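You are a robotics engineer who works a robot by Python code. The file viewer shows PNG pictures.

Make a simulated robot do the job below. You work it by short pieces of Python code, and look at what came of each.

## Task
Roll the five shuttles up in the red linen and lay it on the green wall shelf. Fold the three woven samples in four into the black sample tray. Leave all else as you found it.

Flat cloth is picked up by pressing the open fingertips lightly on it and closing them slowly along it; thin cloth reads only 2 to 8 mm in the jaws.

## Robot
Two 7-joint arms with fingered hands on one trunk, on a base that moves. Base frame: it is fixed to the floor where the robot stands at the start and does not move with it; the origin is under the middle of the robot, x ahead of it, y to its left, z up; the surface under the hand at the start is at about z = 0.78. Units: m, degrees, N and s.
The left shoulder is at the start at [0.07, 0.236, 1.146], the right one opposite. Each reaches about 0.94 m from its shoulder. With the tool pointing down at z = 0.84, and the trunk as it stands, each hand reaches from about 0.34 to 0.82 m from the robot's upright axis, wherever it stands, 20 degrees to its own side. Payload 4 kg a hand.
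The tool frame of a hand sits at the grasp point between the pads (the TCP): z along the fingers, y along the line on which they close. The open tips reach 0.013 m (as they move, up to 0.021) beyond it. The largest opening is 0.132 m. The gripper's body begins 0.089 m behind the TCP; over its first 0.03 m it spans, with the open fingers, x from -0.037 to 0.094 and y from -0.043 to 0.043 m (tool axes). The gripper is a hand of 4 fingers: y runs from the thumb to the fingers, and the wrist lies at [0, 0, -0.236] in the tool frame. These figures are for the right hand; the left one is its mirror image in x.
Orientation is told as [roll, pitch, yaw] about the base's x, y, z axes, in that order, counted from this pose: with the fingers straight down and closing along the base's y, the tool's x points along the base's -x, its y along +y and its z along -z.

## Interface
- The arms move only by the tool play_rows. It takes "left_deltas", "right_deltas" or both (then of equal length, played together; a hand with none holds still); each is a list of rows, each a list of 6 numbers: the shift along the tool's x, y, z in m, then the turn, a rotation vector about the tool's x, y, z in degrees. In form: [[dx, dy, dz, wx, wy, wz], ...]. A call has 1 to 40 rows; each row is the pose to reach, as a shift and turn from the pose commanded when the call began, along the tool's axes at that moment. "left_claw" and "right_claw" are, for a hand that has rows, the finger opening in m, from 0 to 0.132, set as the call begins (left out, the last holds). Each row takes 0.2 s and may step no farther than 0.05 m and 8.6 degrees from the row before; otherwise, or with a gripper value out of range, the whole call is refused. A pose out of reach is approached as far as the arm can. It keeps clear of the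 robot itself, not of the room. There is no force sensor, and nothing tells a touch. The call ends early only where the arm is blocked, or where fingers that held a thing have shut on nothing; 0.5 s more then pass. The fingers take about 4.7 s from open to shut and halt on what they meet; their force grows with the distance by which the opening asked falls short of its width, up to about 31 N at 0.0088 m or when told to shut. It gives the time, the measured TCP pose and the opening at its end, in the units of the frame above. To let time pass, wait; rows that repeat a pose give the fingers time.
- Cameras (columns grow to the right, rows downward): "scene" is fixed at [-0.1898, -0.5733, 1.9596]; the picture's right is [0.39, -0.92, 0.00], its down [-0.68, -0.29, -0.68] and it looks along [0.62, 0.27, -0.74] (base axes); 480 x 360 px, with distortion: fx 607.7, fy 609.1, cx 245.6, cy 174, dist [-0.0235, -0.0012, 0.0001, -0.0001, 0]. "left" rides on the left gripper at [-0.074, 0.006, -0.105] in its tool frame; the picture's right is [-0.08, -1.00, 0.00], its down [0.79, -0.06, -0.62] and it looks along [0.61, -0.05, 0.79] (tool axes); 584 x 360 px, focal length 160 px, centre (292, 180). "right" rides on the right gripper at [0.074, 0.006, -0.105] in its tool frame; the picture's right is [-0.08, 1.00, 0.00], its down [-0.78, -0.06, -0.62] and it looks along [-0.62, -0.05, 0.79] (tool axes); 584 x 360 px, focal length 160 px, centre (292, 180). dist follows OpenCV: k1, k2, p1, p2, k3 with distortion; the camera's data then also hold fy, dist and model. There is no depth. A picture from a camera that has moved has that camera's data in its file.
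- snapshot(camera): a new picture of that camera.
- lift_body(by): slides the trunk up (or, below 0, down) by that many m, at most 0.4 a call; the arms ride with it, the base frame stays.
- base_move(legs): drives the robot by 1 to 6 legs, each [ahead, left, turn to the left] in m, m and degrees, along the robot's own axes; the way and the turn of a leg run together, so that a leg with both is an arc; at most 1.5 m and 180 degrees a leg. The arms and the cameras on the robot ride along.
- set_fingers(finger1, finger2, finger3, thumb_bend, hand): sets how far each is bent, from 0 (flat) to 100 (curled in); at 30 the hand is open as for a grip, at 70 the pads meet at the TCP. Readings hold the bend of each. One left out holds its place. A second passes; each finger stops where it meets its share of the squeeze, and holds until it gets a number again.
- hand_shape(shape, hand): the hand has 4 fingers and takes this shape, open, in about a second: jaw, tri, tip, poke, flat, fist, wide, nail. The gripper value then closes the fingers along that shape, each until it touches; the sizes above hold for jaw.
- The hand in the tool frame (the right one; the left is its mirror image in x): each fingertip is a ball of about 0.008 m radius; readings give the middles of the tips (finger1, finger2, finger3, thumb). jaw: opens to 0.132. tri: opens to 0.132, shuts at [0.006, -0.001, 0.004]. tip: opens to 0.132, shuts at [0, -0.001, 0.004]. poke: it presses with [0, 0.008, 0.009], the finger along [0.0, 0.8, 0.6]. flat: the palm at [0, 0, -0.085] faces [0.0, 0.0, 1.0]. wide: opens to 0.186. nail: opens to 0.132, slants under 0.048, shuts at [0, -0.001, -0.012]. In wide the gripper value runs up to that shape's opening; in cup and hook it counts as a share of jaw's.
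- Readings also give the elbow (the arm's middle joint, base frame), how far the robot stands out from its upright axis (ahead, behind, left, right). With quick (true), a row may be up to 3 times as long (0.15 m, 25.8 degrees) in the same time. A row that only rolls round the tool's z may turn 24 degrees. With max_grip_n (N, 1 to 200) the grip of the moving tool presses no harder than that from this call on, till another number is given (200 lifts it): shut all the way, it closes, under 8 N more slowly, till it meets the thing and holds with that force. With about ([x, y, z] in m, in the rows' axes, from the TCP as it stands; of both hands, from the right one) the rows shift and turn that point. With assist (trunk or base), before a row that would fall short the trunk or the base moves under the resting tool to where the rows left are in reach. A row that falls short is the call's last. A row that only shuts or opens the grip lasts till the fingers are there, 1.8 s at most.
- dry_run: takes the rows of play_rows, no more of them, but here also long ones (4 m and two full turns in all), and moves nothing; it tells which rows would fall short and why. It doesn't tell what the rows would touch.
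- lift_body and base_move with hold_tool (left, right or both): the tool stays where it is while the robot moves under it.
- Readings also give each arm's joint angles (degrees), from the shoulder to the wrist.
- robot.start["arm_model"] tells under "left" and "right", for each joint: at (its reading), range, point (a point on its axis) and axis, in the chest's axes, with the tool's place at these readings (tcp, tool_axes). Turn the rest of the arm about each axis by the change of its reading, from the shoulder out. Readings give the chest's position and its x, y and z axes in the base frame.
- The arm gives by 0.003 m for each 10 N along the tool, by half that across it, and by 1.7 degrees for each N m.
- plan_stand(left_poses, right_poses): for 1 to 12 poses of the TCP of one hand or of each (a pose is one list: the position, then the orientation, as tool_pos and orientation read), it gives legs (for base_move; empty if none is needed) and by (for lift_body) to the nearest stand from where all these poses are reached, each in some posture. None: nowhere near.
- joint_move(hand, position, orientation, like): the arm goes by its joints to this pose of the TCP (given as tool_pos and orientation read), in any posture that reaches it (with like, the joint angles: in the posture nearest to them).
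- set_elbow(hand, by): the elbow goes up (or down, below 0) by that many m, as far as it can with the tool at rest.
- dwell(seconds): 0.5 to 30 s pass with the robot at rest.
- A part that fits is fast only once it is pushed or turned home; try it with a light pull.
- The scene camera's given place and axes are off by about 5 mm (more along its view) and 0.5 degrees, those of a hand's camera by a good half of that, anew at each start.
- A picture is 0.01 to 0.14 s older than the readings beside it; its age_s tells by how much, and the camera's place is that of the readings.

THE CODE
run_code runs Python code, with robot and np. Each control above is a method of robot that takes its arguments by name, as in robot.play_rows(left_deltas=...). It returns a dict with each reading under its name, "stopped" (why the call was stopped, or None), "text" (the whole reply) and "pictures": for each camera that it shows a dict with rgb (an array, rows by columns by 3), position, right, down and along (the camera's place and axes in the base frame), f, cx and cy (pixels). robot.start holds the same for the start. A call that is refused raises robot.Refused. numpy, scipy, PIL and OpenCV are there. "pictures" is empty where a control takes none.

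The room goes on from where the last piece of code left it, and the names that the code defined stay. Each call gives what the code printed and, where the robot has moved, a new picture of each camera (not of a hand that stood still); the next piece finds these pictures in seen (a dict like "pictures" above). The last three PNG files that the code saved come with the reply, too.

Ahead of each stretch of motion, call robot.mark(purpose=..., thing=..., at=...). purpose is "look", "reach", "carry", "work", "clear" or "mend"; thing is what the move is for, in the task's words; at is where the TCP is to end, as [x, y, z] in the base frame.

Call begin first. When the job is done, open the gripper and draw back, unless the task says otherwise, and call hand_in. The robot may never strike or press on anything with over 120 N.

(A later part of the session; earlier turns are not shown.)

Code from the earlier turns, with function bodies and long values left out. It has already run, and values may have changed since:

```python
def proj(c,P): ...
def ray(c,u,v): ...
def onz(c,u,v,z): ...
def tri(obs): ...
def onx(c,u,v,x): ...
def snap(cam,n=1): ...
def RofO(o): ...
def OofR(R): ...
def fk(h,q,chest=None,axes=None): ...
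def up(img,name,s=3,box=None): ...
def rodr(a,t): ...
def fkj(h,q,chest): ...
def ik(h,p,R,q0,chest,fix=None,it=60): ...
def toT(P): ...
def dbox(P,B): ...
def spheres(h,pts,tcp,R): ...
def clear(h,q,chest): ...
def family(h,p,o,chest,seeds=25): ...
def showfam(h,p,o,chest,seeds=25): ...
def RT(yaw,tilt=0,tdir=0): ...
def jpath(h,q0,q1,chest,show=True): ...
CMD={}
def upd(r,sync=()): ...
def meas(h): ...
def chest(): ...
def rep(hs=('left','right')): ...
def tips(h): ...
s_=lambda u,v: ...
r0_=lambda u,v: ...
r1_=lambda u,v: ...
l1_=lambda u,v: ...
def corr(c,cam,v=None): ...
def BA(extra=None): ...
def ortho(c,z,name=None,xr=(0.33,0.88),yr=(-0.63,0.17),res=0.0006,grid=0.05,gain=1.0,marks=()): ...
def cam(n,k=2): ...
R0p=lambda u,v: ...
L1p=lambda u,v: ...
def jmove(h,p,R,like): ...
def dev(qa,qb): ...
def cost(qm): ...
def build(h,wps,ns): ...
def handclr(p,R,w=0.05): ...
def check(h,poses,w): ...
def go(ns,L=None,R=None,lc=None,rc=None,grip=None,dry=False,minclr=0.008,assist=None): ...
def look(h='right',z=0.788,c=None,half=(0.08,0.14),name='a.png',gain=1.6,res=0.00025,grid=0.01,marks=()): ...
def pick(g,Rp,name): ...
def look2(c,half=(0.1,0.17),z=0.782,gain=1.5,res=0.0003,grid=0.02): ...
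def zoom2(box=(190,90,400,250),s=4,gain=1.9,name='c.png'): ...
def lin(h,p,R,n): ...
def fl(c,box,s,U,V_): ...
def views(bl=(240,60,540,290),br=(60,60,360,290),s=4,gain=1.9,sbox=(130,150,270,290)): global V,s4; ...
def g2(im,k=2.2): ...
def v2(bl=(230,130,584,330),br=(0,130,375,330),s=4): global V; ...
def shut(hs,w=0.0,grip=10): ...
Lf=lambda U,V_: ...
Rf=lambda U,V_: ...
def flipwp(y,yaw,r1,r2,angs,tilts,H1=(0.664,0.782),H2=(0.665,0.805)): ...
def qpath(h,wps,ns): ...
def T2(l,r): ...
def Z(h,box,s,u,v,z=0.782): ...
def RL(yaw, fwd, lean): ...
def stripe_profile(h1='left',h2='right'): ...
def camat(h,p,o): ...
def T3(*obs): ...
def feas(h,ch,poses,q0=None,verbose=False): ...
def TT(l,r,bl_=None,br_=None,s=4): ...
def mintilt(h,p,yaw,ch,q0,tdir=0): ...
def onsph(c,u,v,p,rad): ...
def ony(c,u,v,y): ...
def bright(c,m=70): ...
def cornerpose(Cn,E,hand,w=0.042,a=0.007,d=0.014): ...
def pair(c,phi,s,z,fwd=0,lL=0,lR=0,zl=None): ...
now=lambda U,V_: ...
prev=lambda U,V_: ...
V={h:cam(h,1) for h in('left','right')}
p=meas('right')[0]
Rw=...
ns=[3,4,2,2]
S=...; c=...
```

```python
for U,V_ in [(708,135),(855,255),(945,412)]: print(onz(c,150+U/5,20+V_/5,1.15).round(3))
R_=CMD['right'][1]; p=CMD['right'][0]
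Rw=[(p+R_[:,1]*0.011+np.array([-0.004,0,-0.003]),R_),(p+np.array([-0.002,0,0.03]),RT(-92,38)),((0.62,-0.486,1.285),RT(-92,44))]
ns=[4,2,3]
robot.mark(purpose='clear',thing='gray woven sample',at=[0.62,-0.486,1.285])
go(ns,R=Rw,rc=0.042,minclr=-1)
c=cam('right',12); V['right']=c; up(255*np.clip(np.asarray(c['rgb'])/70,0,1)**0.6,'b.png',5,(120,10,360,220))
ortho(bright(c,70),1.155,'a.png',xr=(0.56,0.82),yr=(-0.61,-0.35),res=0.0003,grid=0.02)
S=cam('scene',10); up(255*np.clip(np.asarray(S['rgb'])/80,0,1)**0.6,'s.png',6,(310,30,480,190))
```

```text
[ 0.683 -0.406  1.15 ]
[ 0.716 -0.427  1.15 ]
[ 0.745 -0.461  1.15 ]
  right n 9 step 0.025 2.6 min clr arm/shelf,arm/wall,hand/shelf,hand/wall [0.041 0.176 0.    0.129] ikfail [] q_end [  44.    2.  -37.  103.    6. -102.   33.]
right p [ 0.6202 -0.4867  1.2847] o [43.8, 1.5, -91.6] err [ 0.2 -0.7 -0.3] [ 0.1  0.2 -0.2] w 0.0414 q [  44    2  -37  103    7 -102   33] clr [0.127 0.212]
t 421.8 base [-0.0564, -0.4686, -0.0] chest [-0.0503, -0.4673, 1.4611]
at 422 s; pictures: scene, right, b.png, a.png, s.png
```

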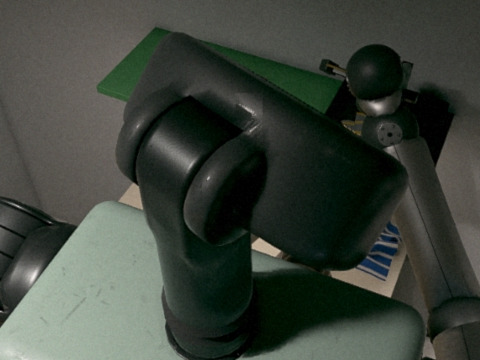

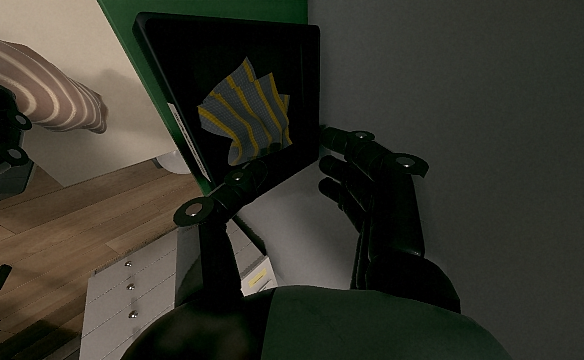

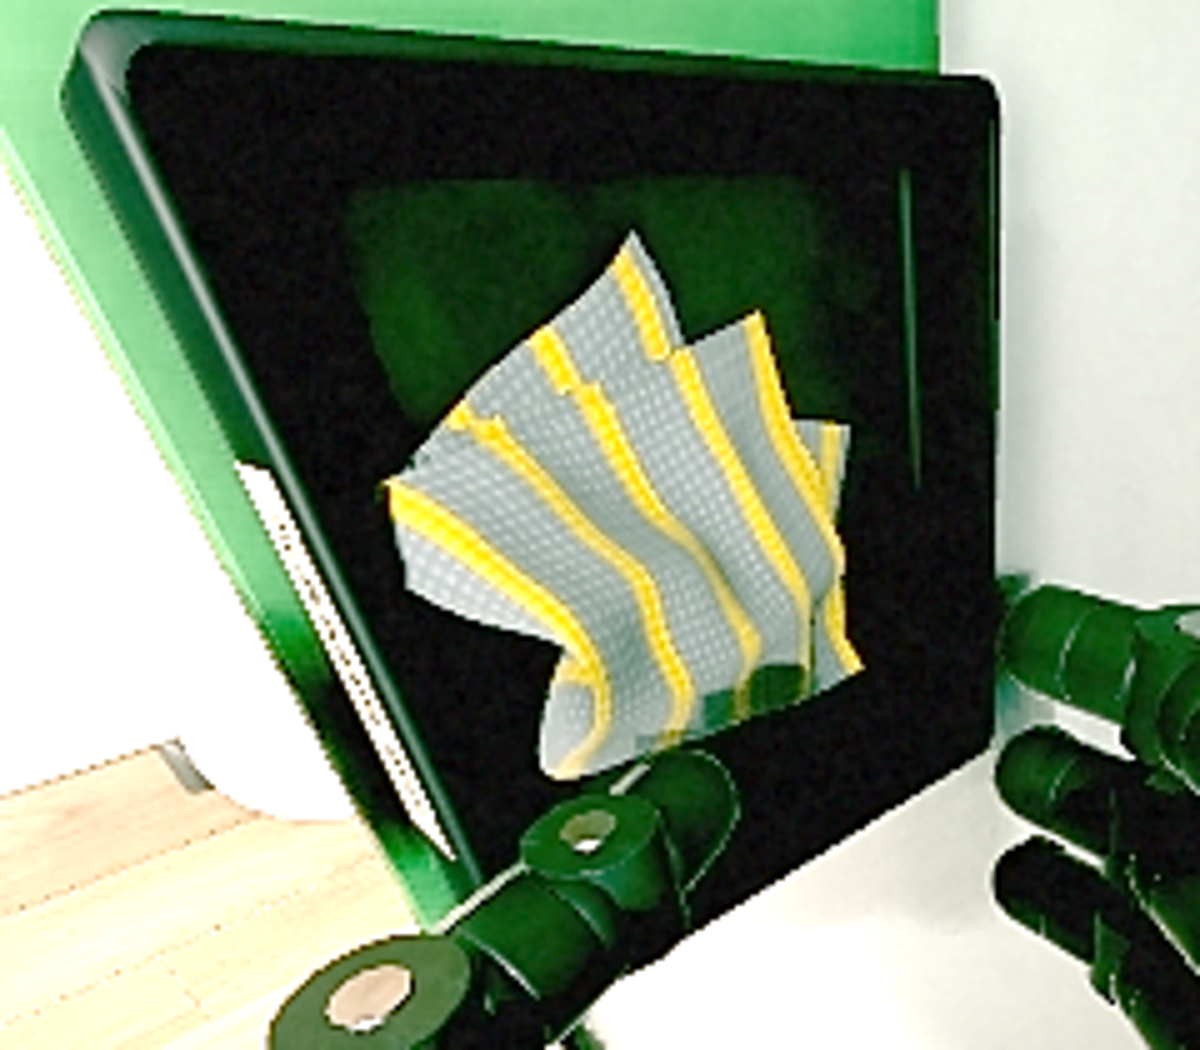

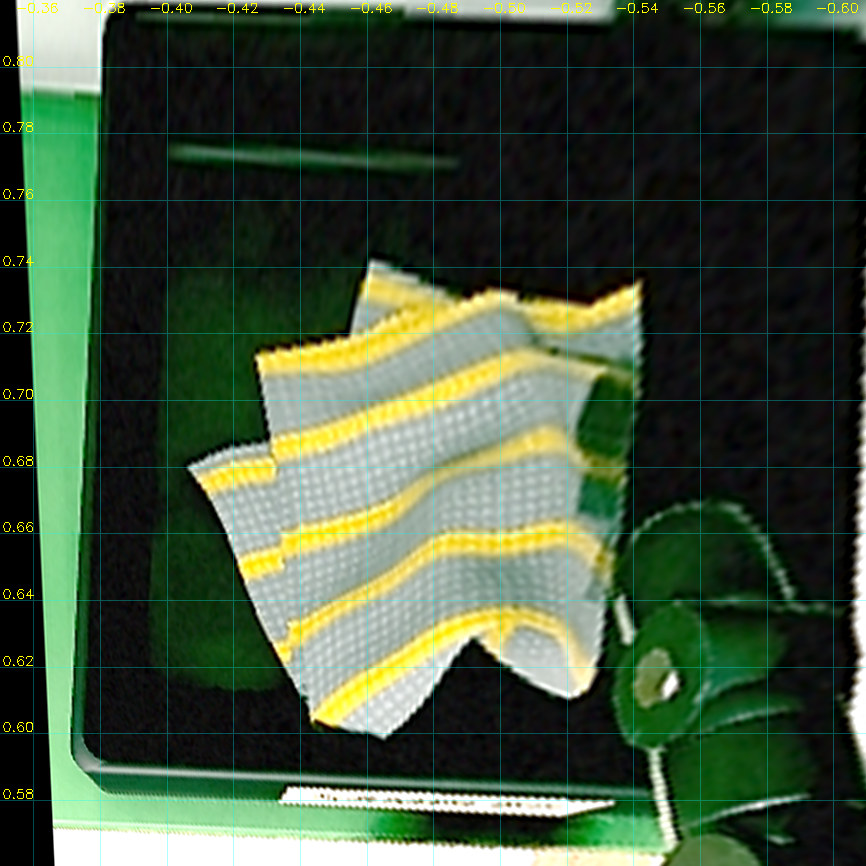

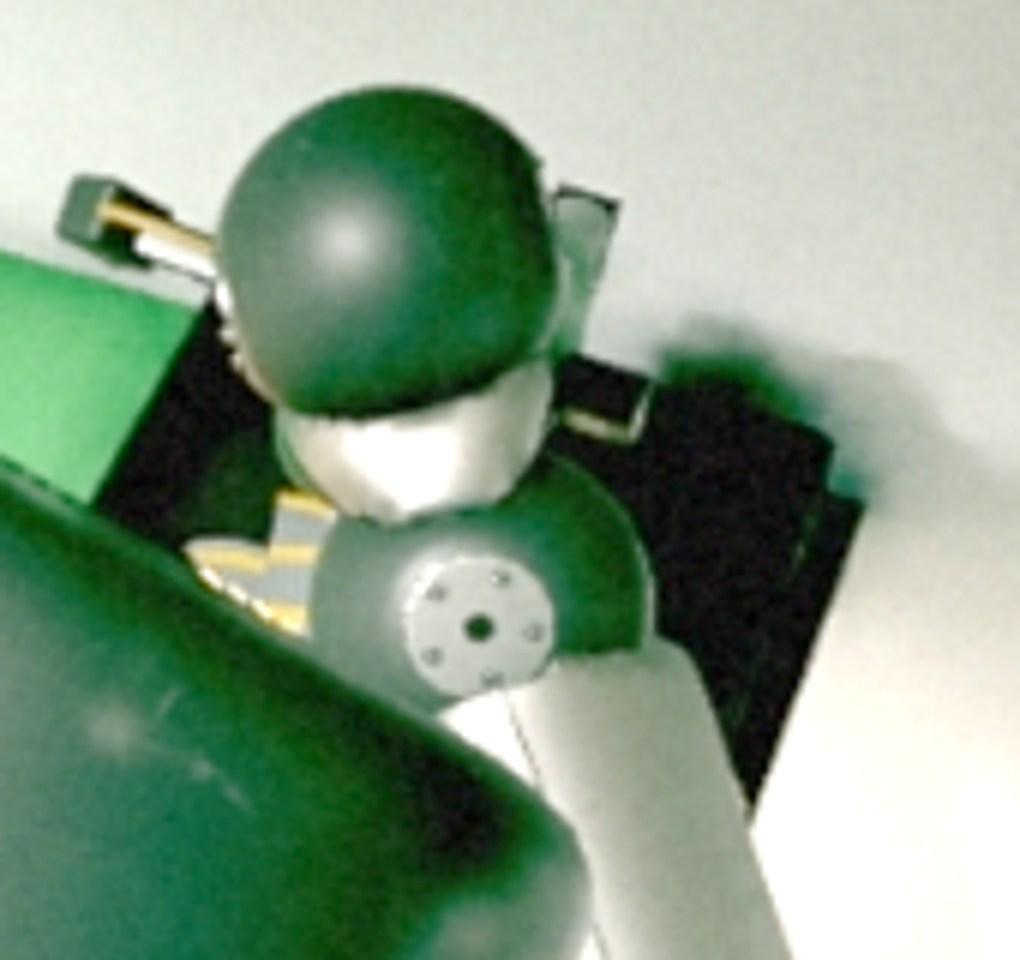

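```python
cg=c
V={h:cam(h,3) for h in('left','right')}
up(g2(V['left']['rgb'],2.6)[::-1,::-1],'a.png',6,(210,170,370,360)); up(g2(V['right']['rgb'],2.0),'b.png',7,(0,20,150,160))
print(V['left']['position'].round(3),V['right']['position'].round(3))
```

```text
[ 0.36  -0.407  1.175] [ 0.552 -0.412  1.365]
at 422 s; pictures: a.png, b.png
```

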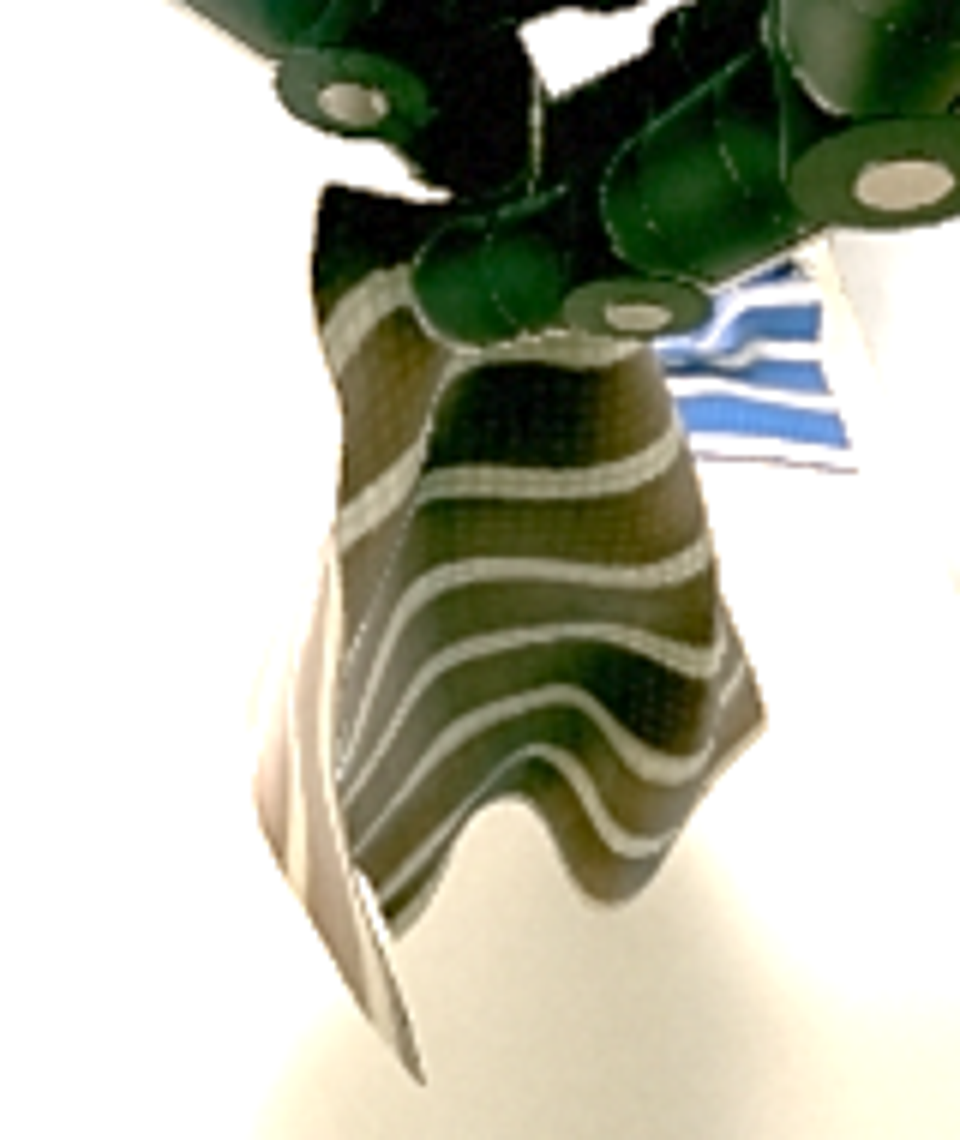

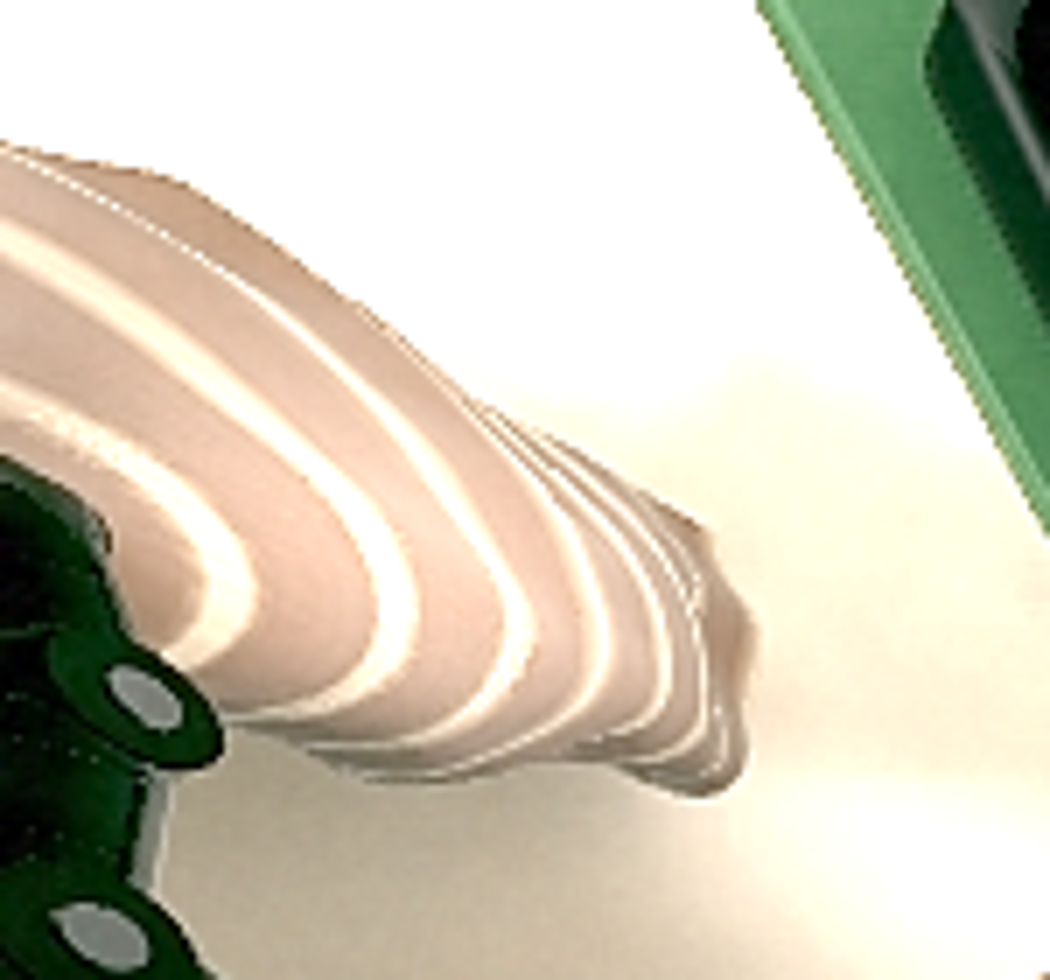

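```python
Lw=[((0.475,-0.32,1.10),RT(138,19)),((0.495,-0.225,1.075),RT(100,19)),((0.495,-0.29,0.985),RT(98,13)),((0.485,-0.38,0.895),RT(100,7)),((0.47,-0.45,0.83),RT(104,2))]
Rw=[((0.53,-0.56,1.26),RT(-70,46)),((0.46,-0.61,1.14),RT(-40,27)),((0.44,-0.62,1.03),RT(-18,14)),((0.43,-0.62,0.95),RT(-5,8)),((0.425,-0.61,0.90),RT(0,5))]
ns=[6,6,5,5,4]
if go(ns,L=Lw,R=Rw,dry=True):
    robot.mark(purpose='mend',thing='brown woven sample, spread it on the table',at=[0.47,-0.45,0.83])
    go(ns,L=Lw,R=Rw)
    V={h:cam(h,1) for h in('left','right')}
    up(g2(V['left']['rgb'])[::-1,::-1],'a.png',2.3); up(g2(V['right']['rgb'])[::-1,::-1],'b.png',2.3)
```

```text
left n 26 step 0.032 8.1 min clr arm/shelf,arm/wall,hand/shelf,hand/wall [0.067 0.297 0.051 0.282] ikfail [] q_end [  18.   -7.  -26.   64.   -8.  -81. -132.]
  right n 26 step 0.028 6.7 min clr arm/shelf,arm/wall,hand/shelf,hand/wall [0.106 0.215 0.055 0.16 ] ikfail [] q_end [  1.  -0. -12.  98. -10. -94. -68.]
  left n 26 step 0.032 8.1 min clr arm/shelf,arm/wall,hand/shelf,hand/wall [0.067 0.297 0.051 0.282] ikfail [] q_end [  18.   -7.  -26.   64.   -8.  -81. -132.]
  right n 26 step 0.028 6.7 min clr arm/shelf,arm/wall,hand/shelf,hand/wall [0.106 0.215 0.055 0.16 ] ikfail [] q_end [  1.  -0. -12.  98. -10. -94. -68.]
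left p [ 0.4704 -0.4494  0.829 ] o [-1.9, 0.3, 104.1] err [ 0.4  0.6 -1. ] [0.2 0.1 0.1] w 0.0 q [  18   -6  -26   64  -10  -81 -129] clr [0.082 0.303]
right p [ 0.4261 -0.6105  0.8992] o [0.1, -5.0, -0.3] err [ 1.1 -0.5 -0.8] [ 0.1 -0.  -0.3] w 0.0414 q [  2   0 -11  97 -12 -94 -66] clr [0.119 0.346]
t 428.1 base [-0.0564, -0.4686, -0.0] chest [-0.0512, -0.468, 1.4605]
at 428 s; pictures: scene, right, left, a.png, b.png
```

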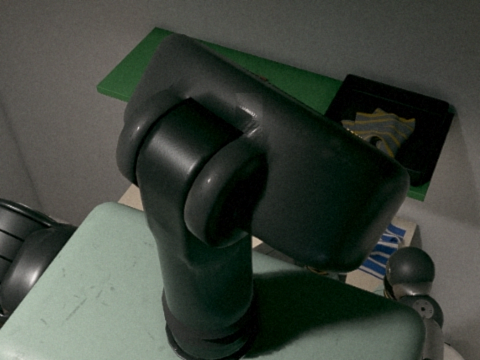

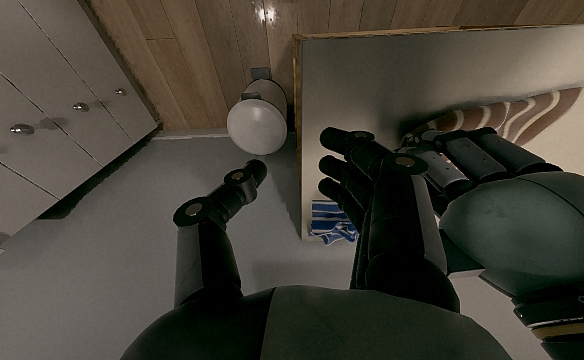

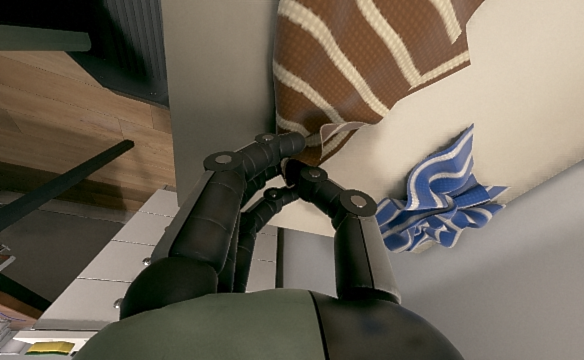

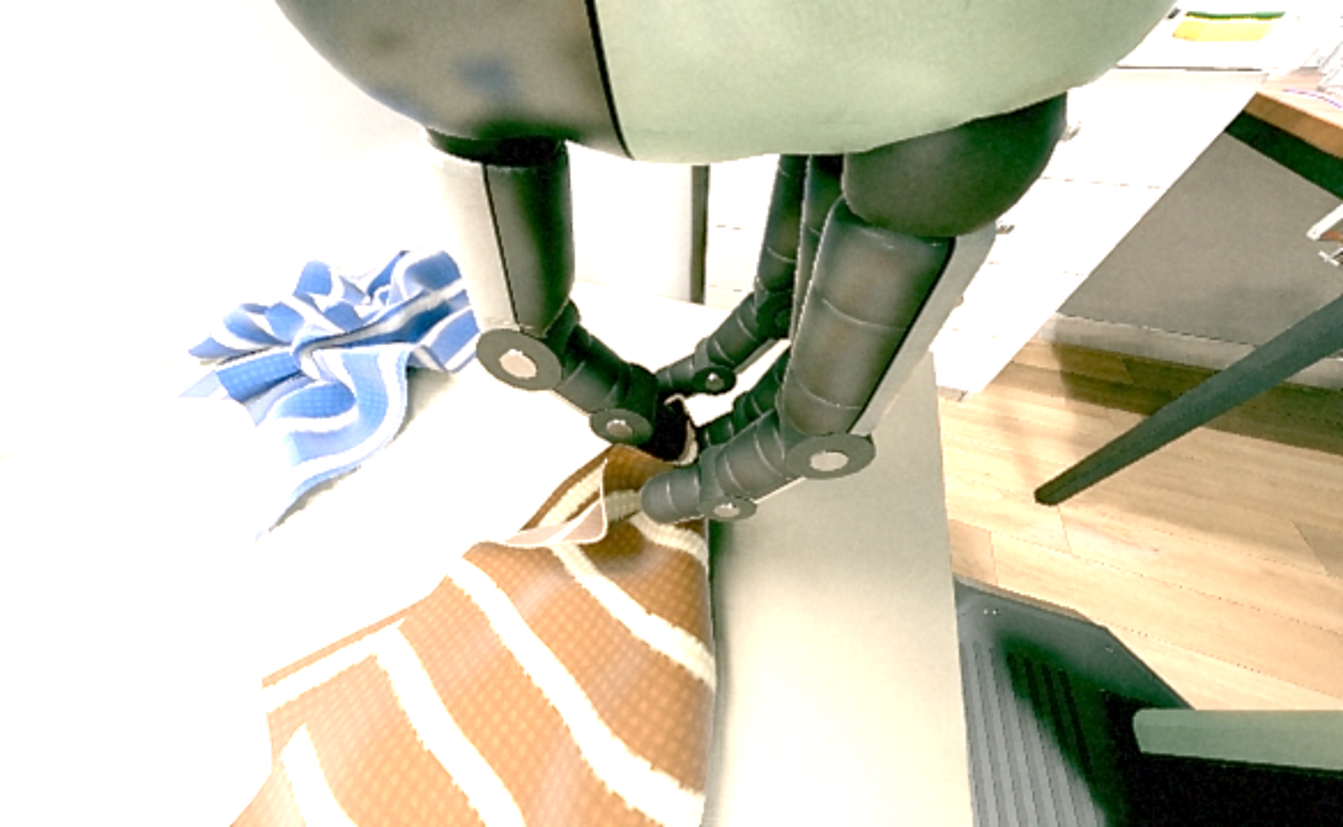

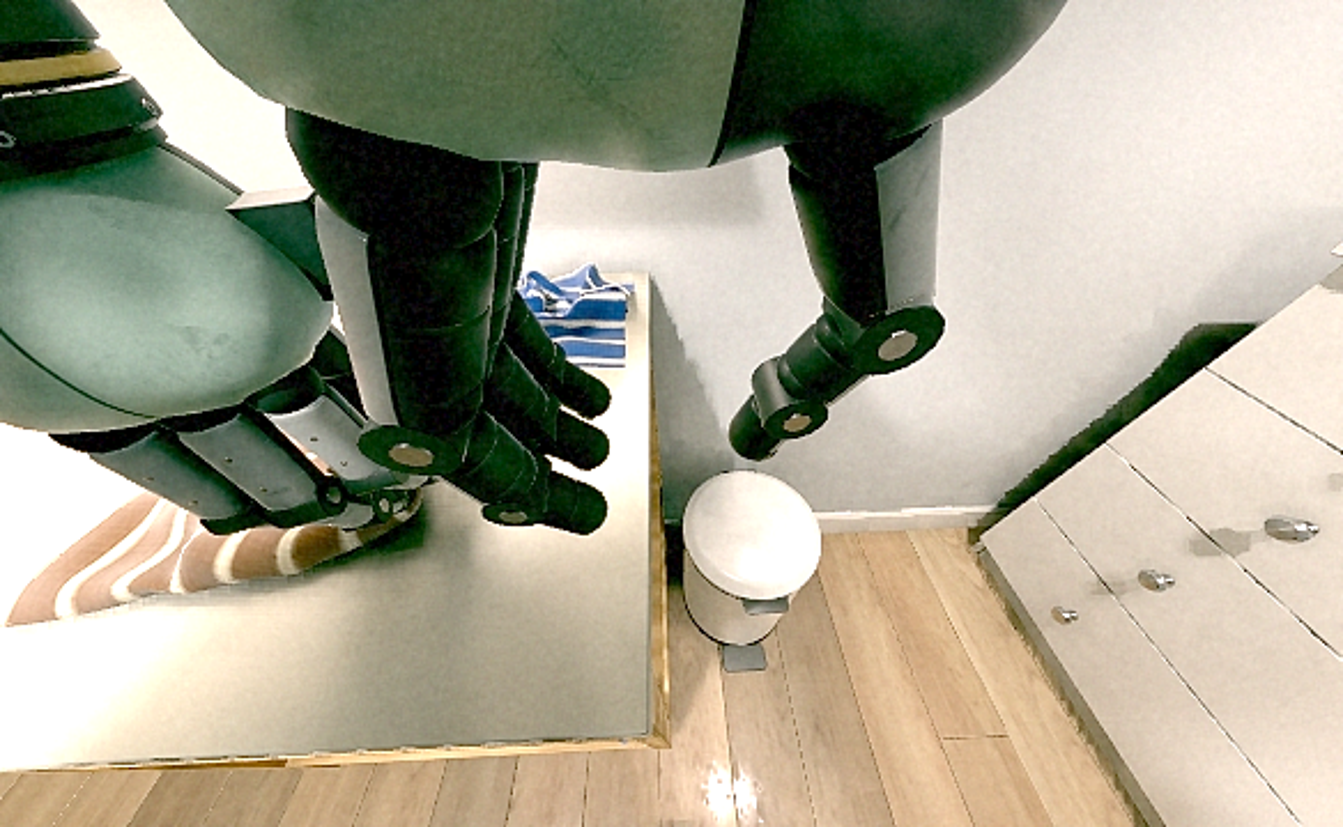

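```python
V={h:cam(h,3) for h in('left','right')}
ortho(V['left'],0.79,'a.png',xr=(0.36,0.68),yr=(-0.52,-0.16),res=0.0003,grid=0.02,gain=1.6)
ortho(V['right'],0.79,'b.png',xr=(0.36,0.68),yr=(-0.52,-0.16),res=0.0003,grid=0.02,gain=1.8)
S=cam('scene',6); up(g2(S['rgb'],1.6),'s.png',8,(325,75,455,185))
```

```text
at 428 s; pictures: a.png, b.png, s.png
```

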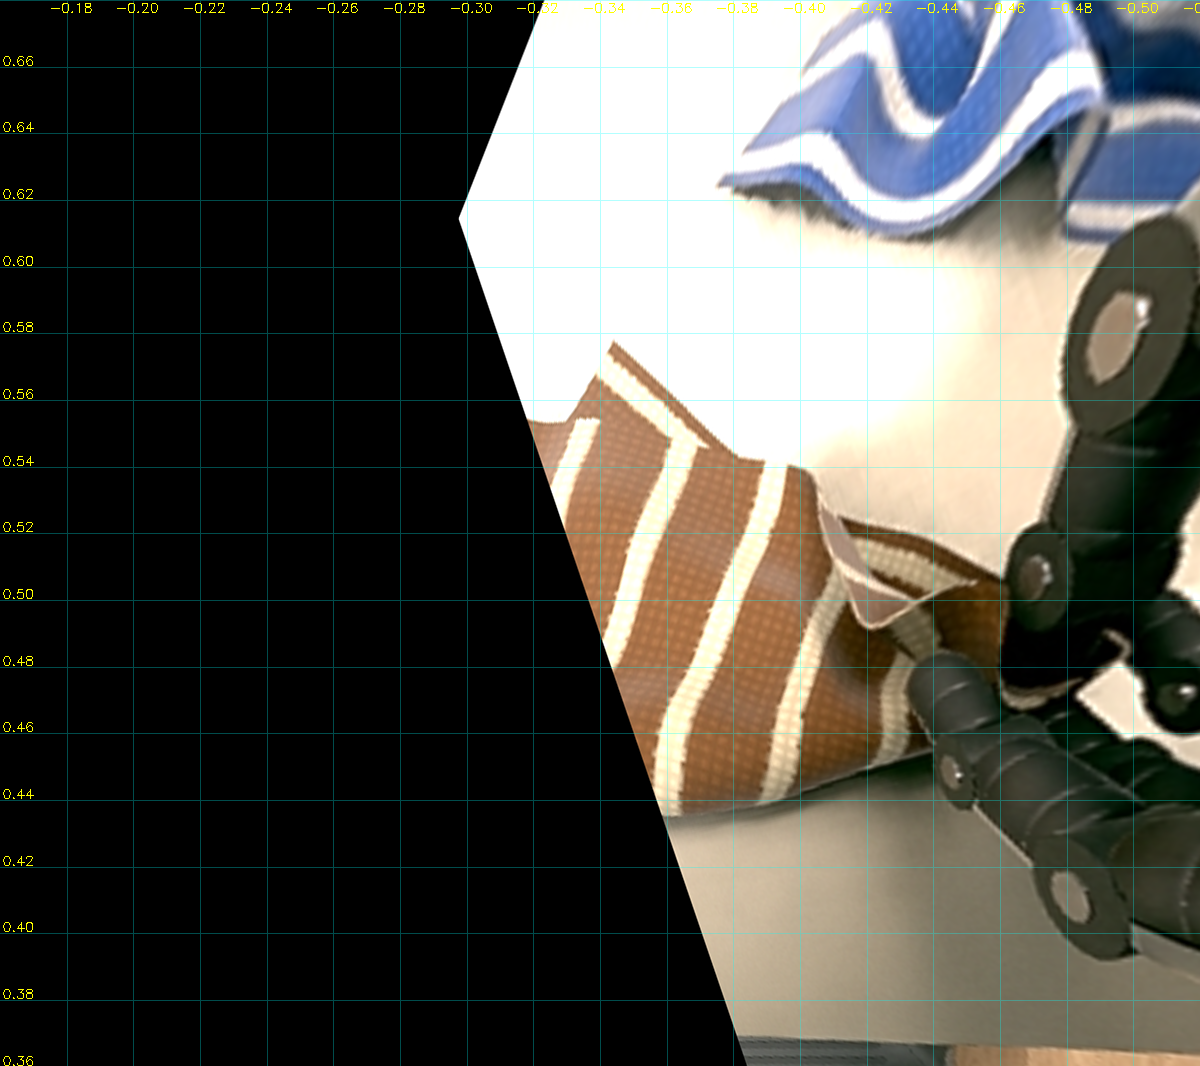

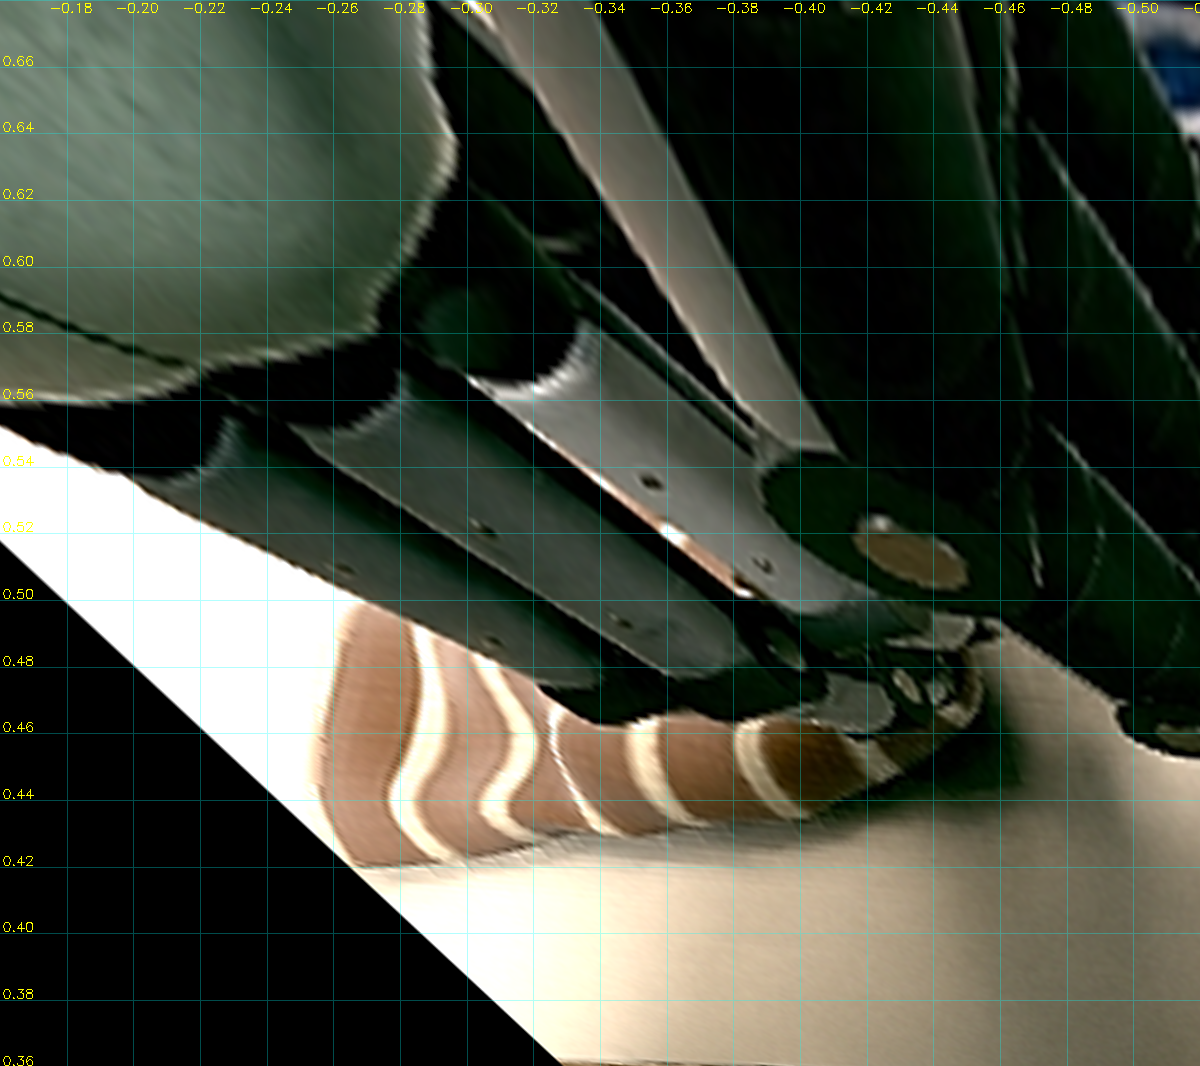

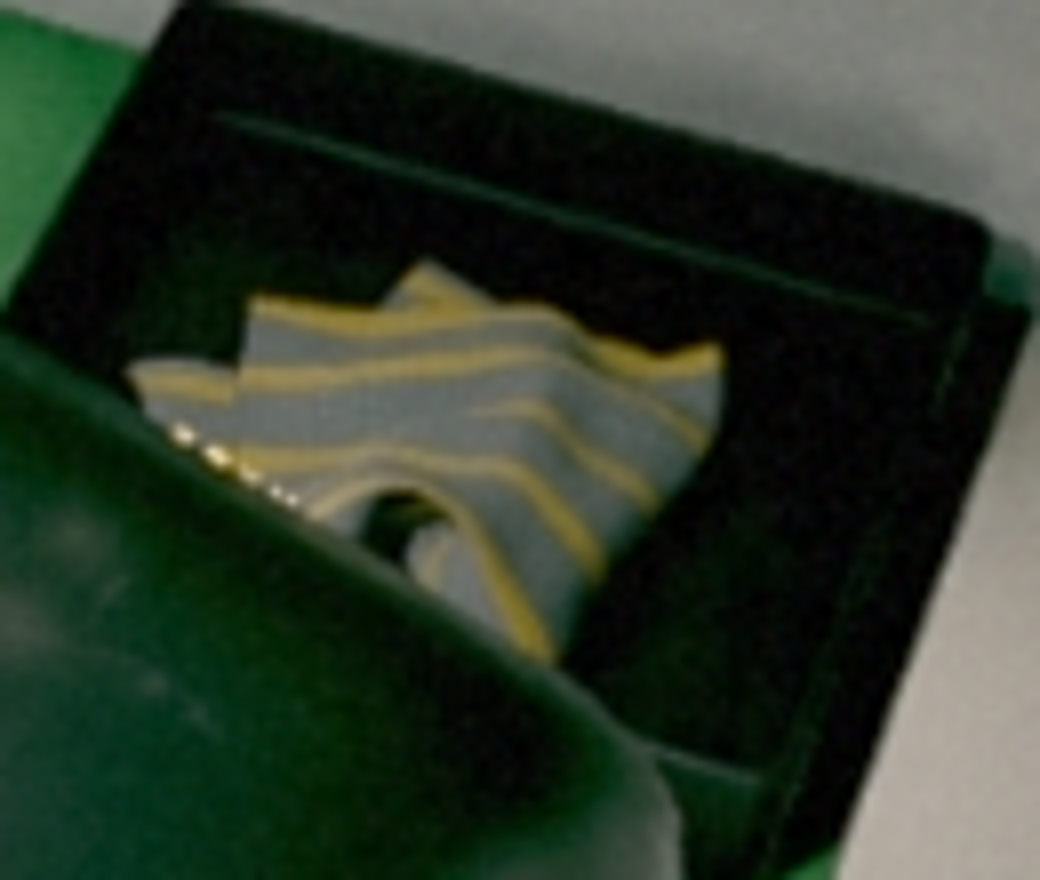

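```python
Lw=[((0.465,-0.452,0.825),RT(106,2)),((0.46,-0.44,0.865),RT(125,3)),((0.445,-0.30,0.905),RT(178,6))]
Rw=[None,None,((0.44,-0.52,0.895),RT(0,5))]
ns=[3,3,8]
robot.mark(purpose='mend',thing='brown woven sample, let go and reach for its corners',at=[0.445,-0.30,0.905])
go(ns,L=Lw,R=Rw,lc=0.042)
V={h:cam(h,2) for h in('left','right')}
ortho(V['left'],0.785,'a.png',xr=(0.36,0.68),yr=(-0.52,-0.14),res=0.0003,grid=0.02,gain=1.4)
ortho(V['right'],0.785,'b.png',xr=(0.36,0.68),yr=(-0.52,-0.14),res=0.0003,grid=0.02,gain=1.8)
```

```text
left n 14 step 0.026 8.8 min clr arm/shelf,arm/wall,hand/shelf,hand/wall [0.083 0.303 0.163 0.292] ikfail [] q_end [  4.   2. -16.  96.  20. -94. -96.]
  right n 14 step 0.017 0.0 min clr arm/shelf,arm/wall,hand/shelf,hand/wall [0.107 0.334 0.172 0.334] ikfail [] q_end [  8.  -2. -24.  88.  -8. -92. -58.]
Traceback (most recent call last):
  File "code213", line 6, in <module>
    go(ns,L=Lw,R=Rw,lc=0.042)
    ~~^^^^^^^^^^^^^^^^^^^^^^^
  File "code19", line 40, in go
    if not okk: raise RuntimeError('plan not ok, nothing moved')
                ^^^^^^^^^^^^^^^^^^^^^^^^^^^^^^^^^^^^^^^^^^^^^^^^
RuntimeError: plan not ok, nothing moved
at 428 s; pictures: scene
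```

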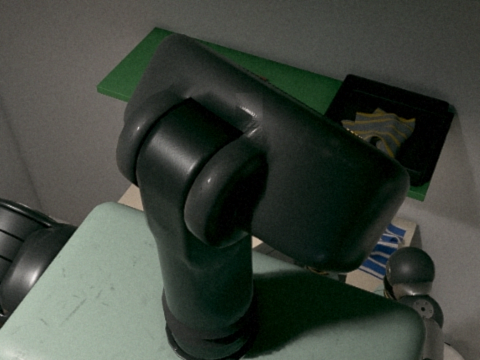

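```python
ns=[3,3,9]
go(ns,L=Lw,R=Rw,lc=0.042)
V={h:cam(h,2) for h in('left','right')}
ortho(V['left'],0.785,'a.png',xr=(0.36,0.68),yr=(-0.52,-0.14),res=0.0003,grid=0.02,gain=1.4)
ortho(V['right'],0.785,'b.png',xr=(0.36,0.68),yr=(-0.52,-0.14),res=0.0003,grid=0.02,gain=1.8)
```

```text
left n 15 step 0.022 7.8 min clr arm/shelf,arm/wall,hand/shelf,hand/wall [0.083 0.303 0.163 0.292] ikfail [] q_end [  4.   2. -16.  96.  20. -94. -96.]
  right n 15 step 0.015 0.0 min clr arm/shelf,arm/wall,hand/shelf,hand/wall [0.107 0.334 0.172 0.334] ikfail [] q_end [  8.  -2. -24.  88.  -8. -92. -58.]
left p [ 0.4457 -0.3002  0.905 ] o [-0.2, 5.8, 178.1] err [ 0.7 -0.2  0. ] [-0.   0.2  0.1] w 0.0413 q [  4   2 -15  96  16 -93 -93] clr [0.112 0.339]
right p [ 0.4402 -0.521   0.8934] o [0.0, -5.0, -0.3] err [ 0.2 -1.  -1.6] [ 0.   0.  -0.3] w 0.0414 q [  8  -2 -24  88  -9 -92 -57] clr [0.108 0.335]
t 432.2 base [-0.0564, -0.4686, -0.0] chest [-0.0513, -0.4674, 1.4604]
at 432 s; pictures: scene, right, left, a.png, b.png
```

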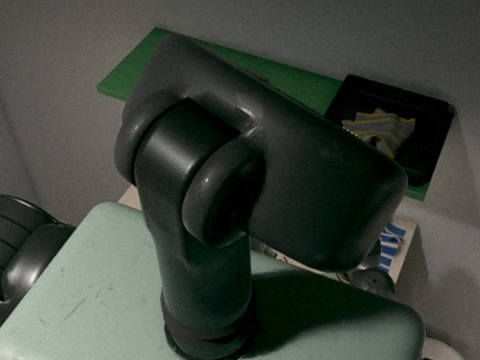

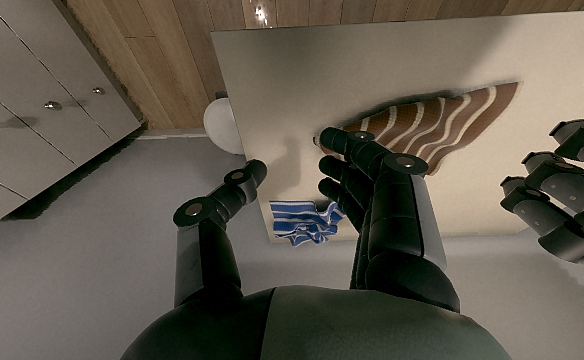

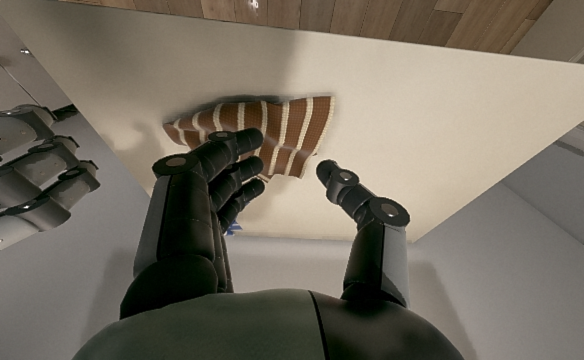

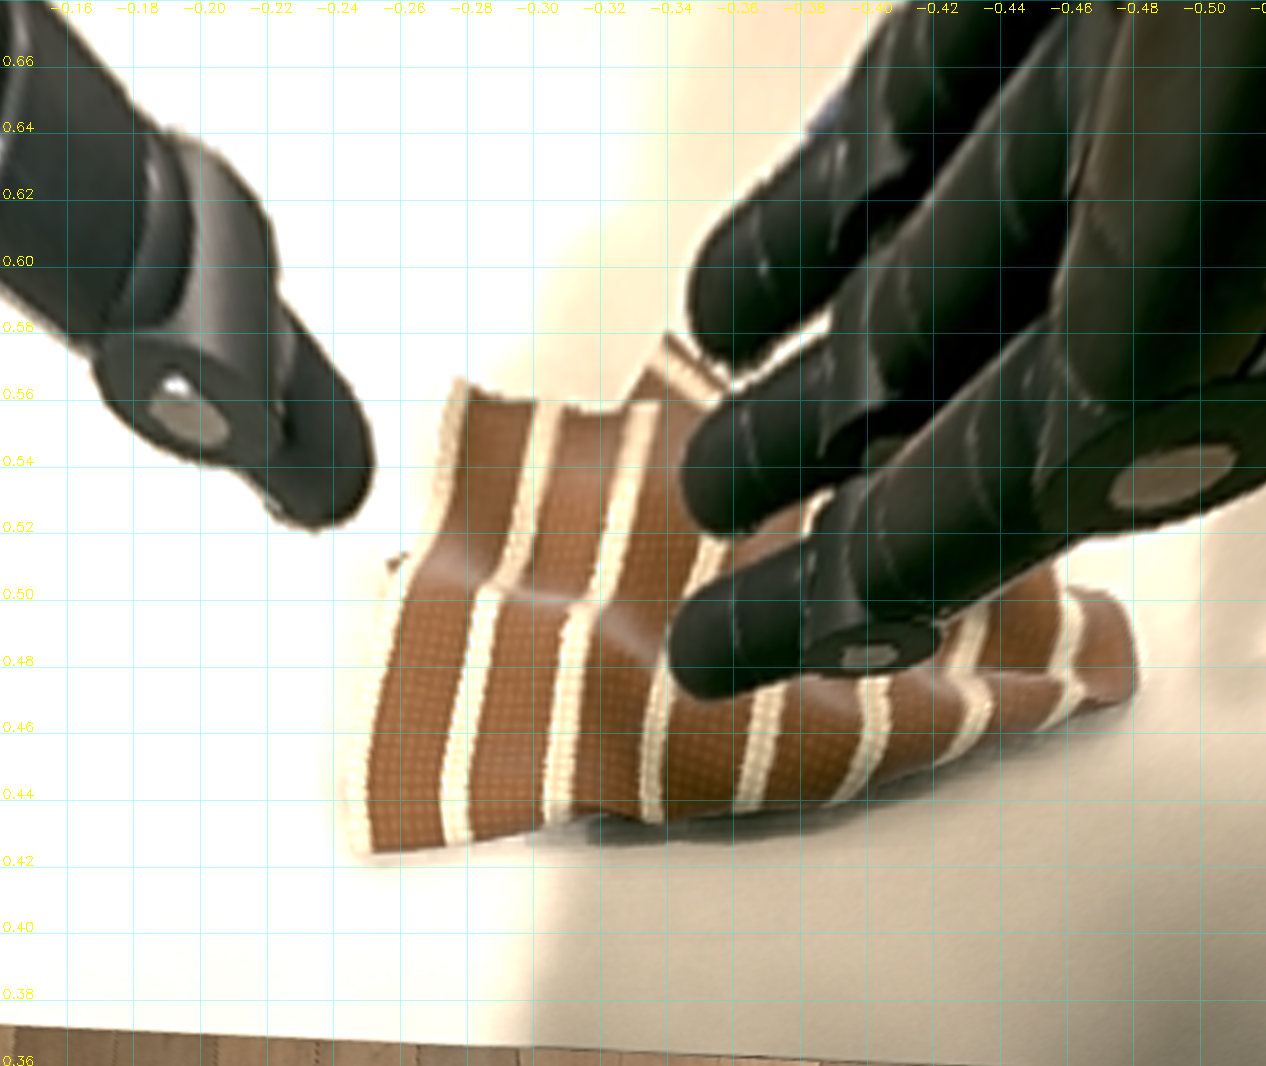

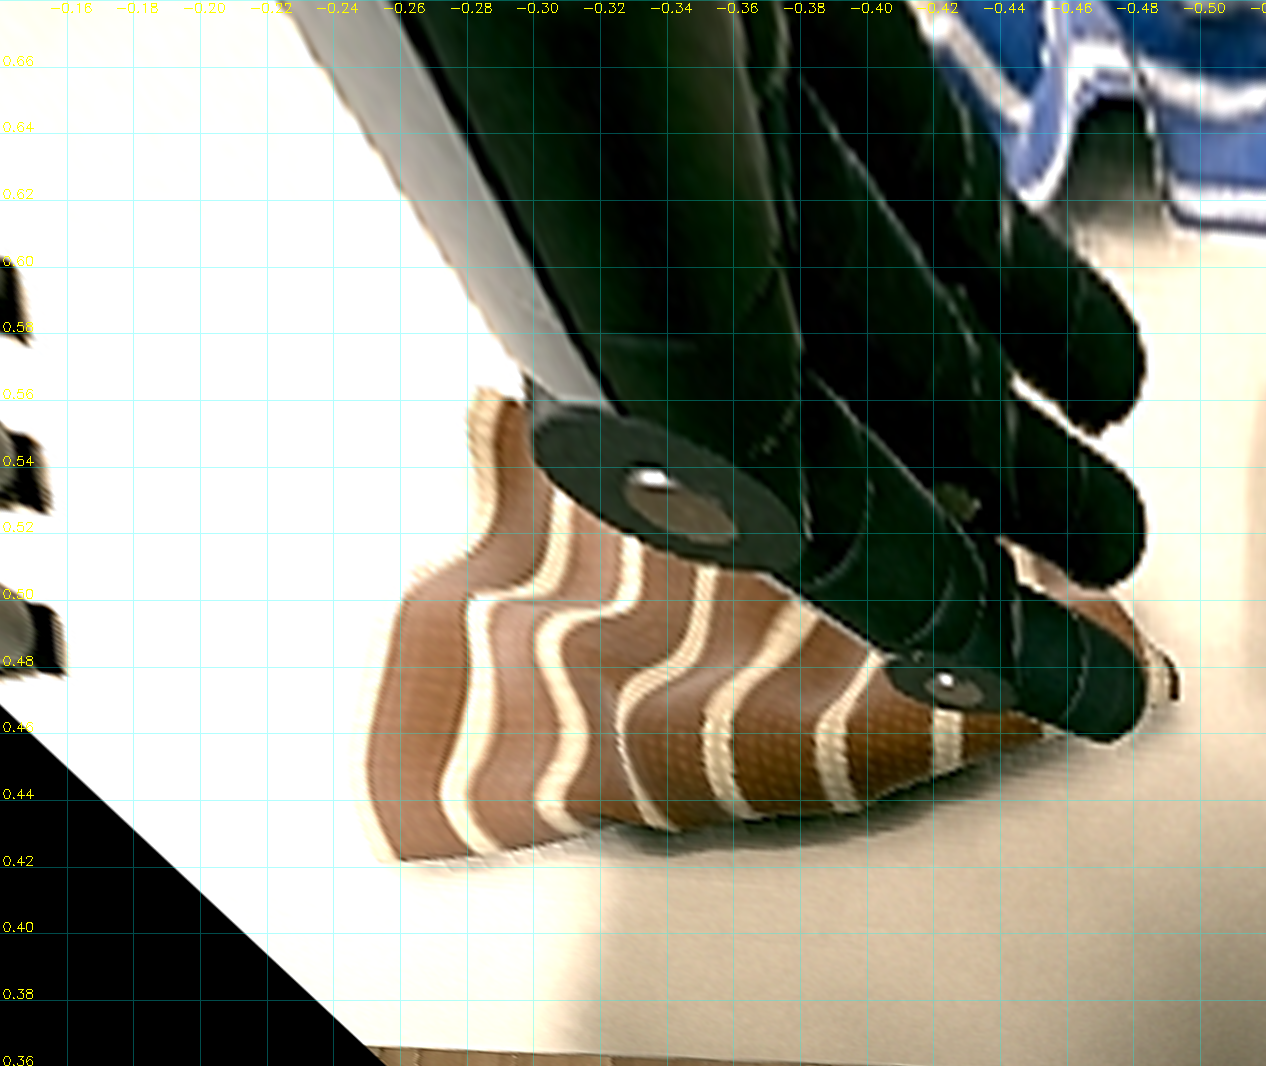

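```python
robot.mark(purpose='reach',thing='brown woven sample, corners of its top edge',at=[0.553,-0.31,0.792])
r=upd(robot.lift_body(by=-0.055),sync=('left','right')); rep()
Lw=[((0.50,-0.303,0.845),RT(176,4)),((0.535,-0.305,0.832),RT(175,2))]
Rw=[((0.48,-0.50,0.845),RT(-5,4)),((0.505,-0.475,0.84),RT(-10,3))]
go([3,3],L=Lw,R=Rw)
V={h:cam(h,2) for h in('left','right')}
bl=(170,110,490,360); br=(80,110,400,360)
up(g2(V['left']['rgb'])[::-1,::-1],'a.png',4,bl); up(g2(V['right']['rgb'],2.6)[::-1,::-1],'b.png',4,br)
```

```text
left p [ 0.4455 -0.3002  0.85  ] o [-0.2, 5.9, 178.1] err [0. 0. 0.] [0. 0. 0.] w 0.0413 q [  4   2 -14  96  16 -93 -93] clr [0.12  0.339]
right p [ 0.4401 -0.5207  0.8396] o [0.0, -5.1, -0.3] err [0. 0. 0.] [0. 0. 0.] w 0.0414 q [  9  -2 -24  88 -11 -92 -55] clr [0.116 0.335]
t 433.4 base [-0.0564, -0.4686, -0.0] chest [-0.0514, -0.4673, 1.4055]
  left n 6 step 0.023 1.2 min clr arm/shelf,arm/wall,hand/shelf,hand/wall [0.033 0.242 0.194 0.247] ikfail [] q_end [ 21.  -3.  -9.  69.  12. -89. -97.]
  right n 6 step 0.019 2.1 min clr arm/shelf,arm/wall,hand/shelf,hand/wall [0.05  0.268 0.195 0.268] ikfail [] q_end [ 22.  -9. -24.  67.  -5. -89. -49.]
left p [ 0.5346 -0.3046  0.8318] o [-0.3, 2.1, 174.8] err [-0.4  0.4 -0.2] [ 0.1 -0.1 -0.2] w 0.0413 q [ 21  -3  -9  70  10 -89 -95] clr [0.032 0.243]
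right p [ 0.5053 -0.4744  0.8389] o [0.1, -2.6, -9.6] err [ 0.3  0.6 -1.1] [-0.4  0.4  0.4] w 0.0414 q [ 22  -9 -24  67  -5 -89 -49] clr [0.048 0.267]
t 435.1 base [-0.0564, -0.4686, -0.0] chest [-0.0504, -0.467, 1.4056]
at 435 s; pictures: scene, right, left, a.png, b.png
```

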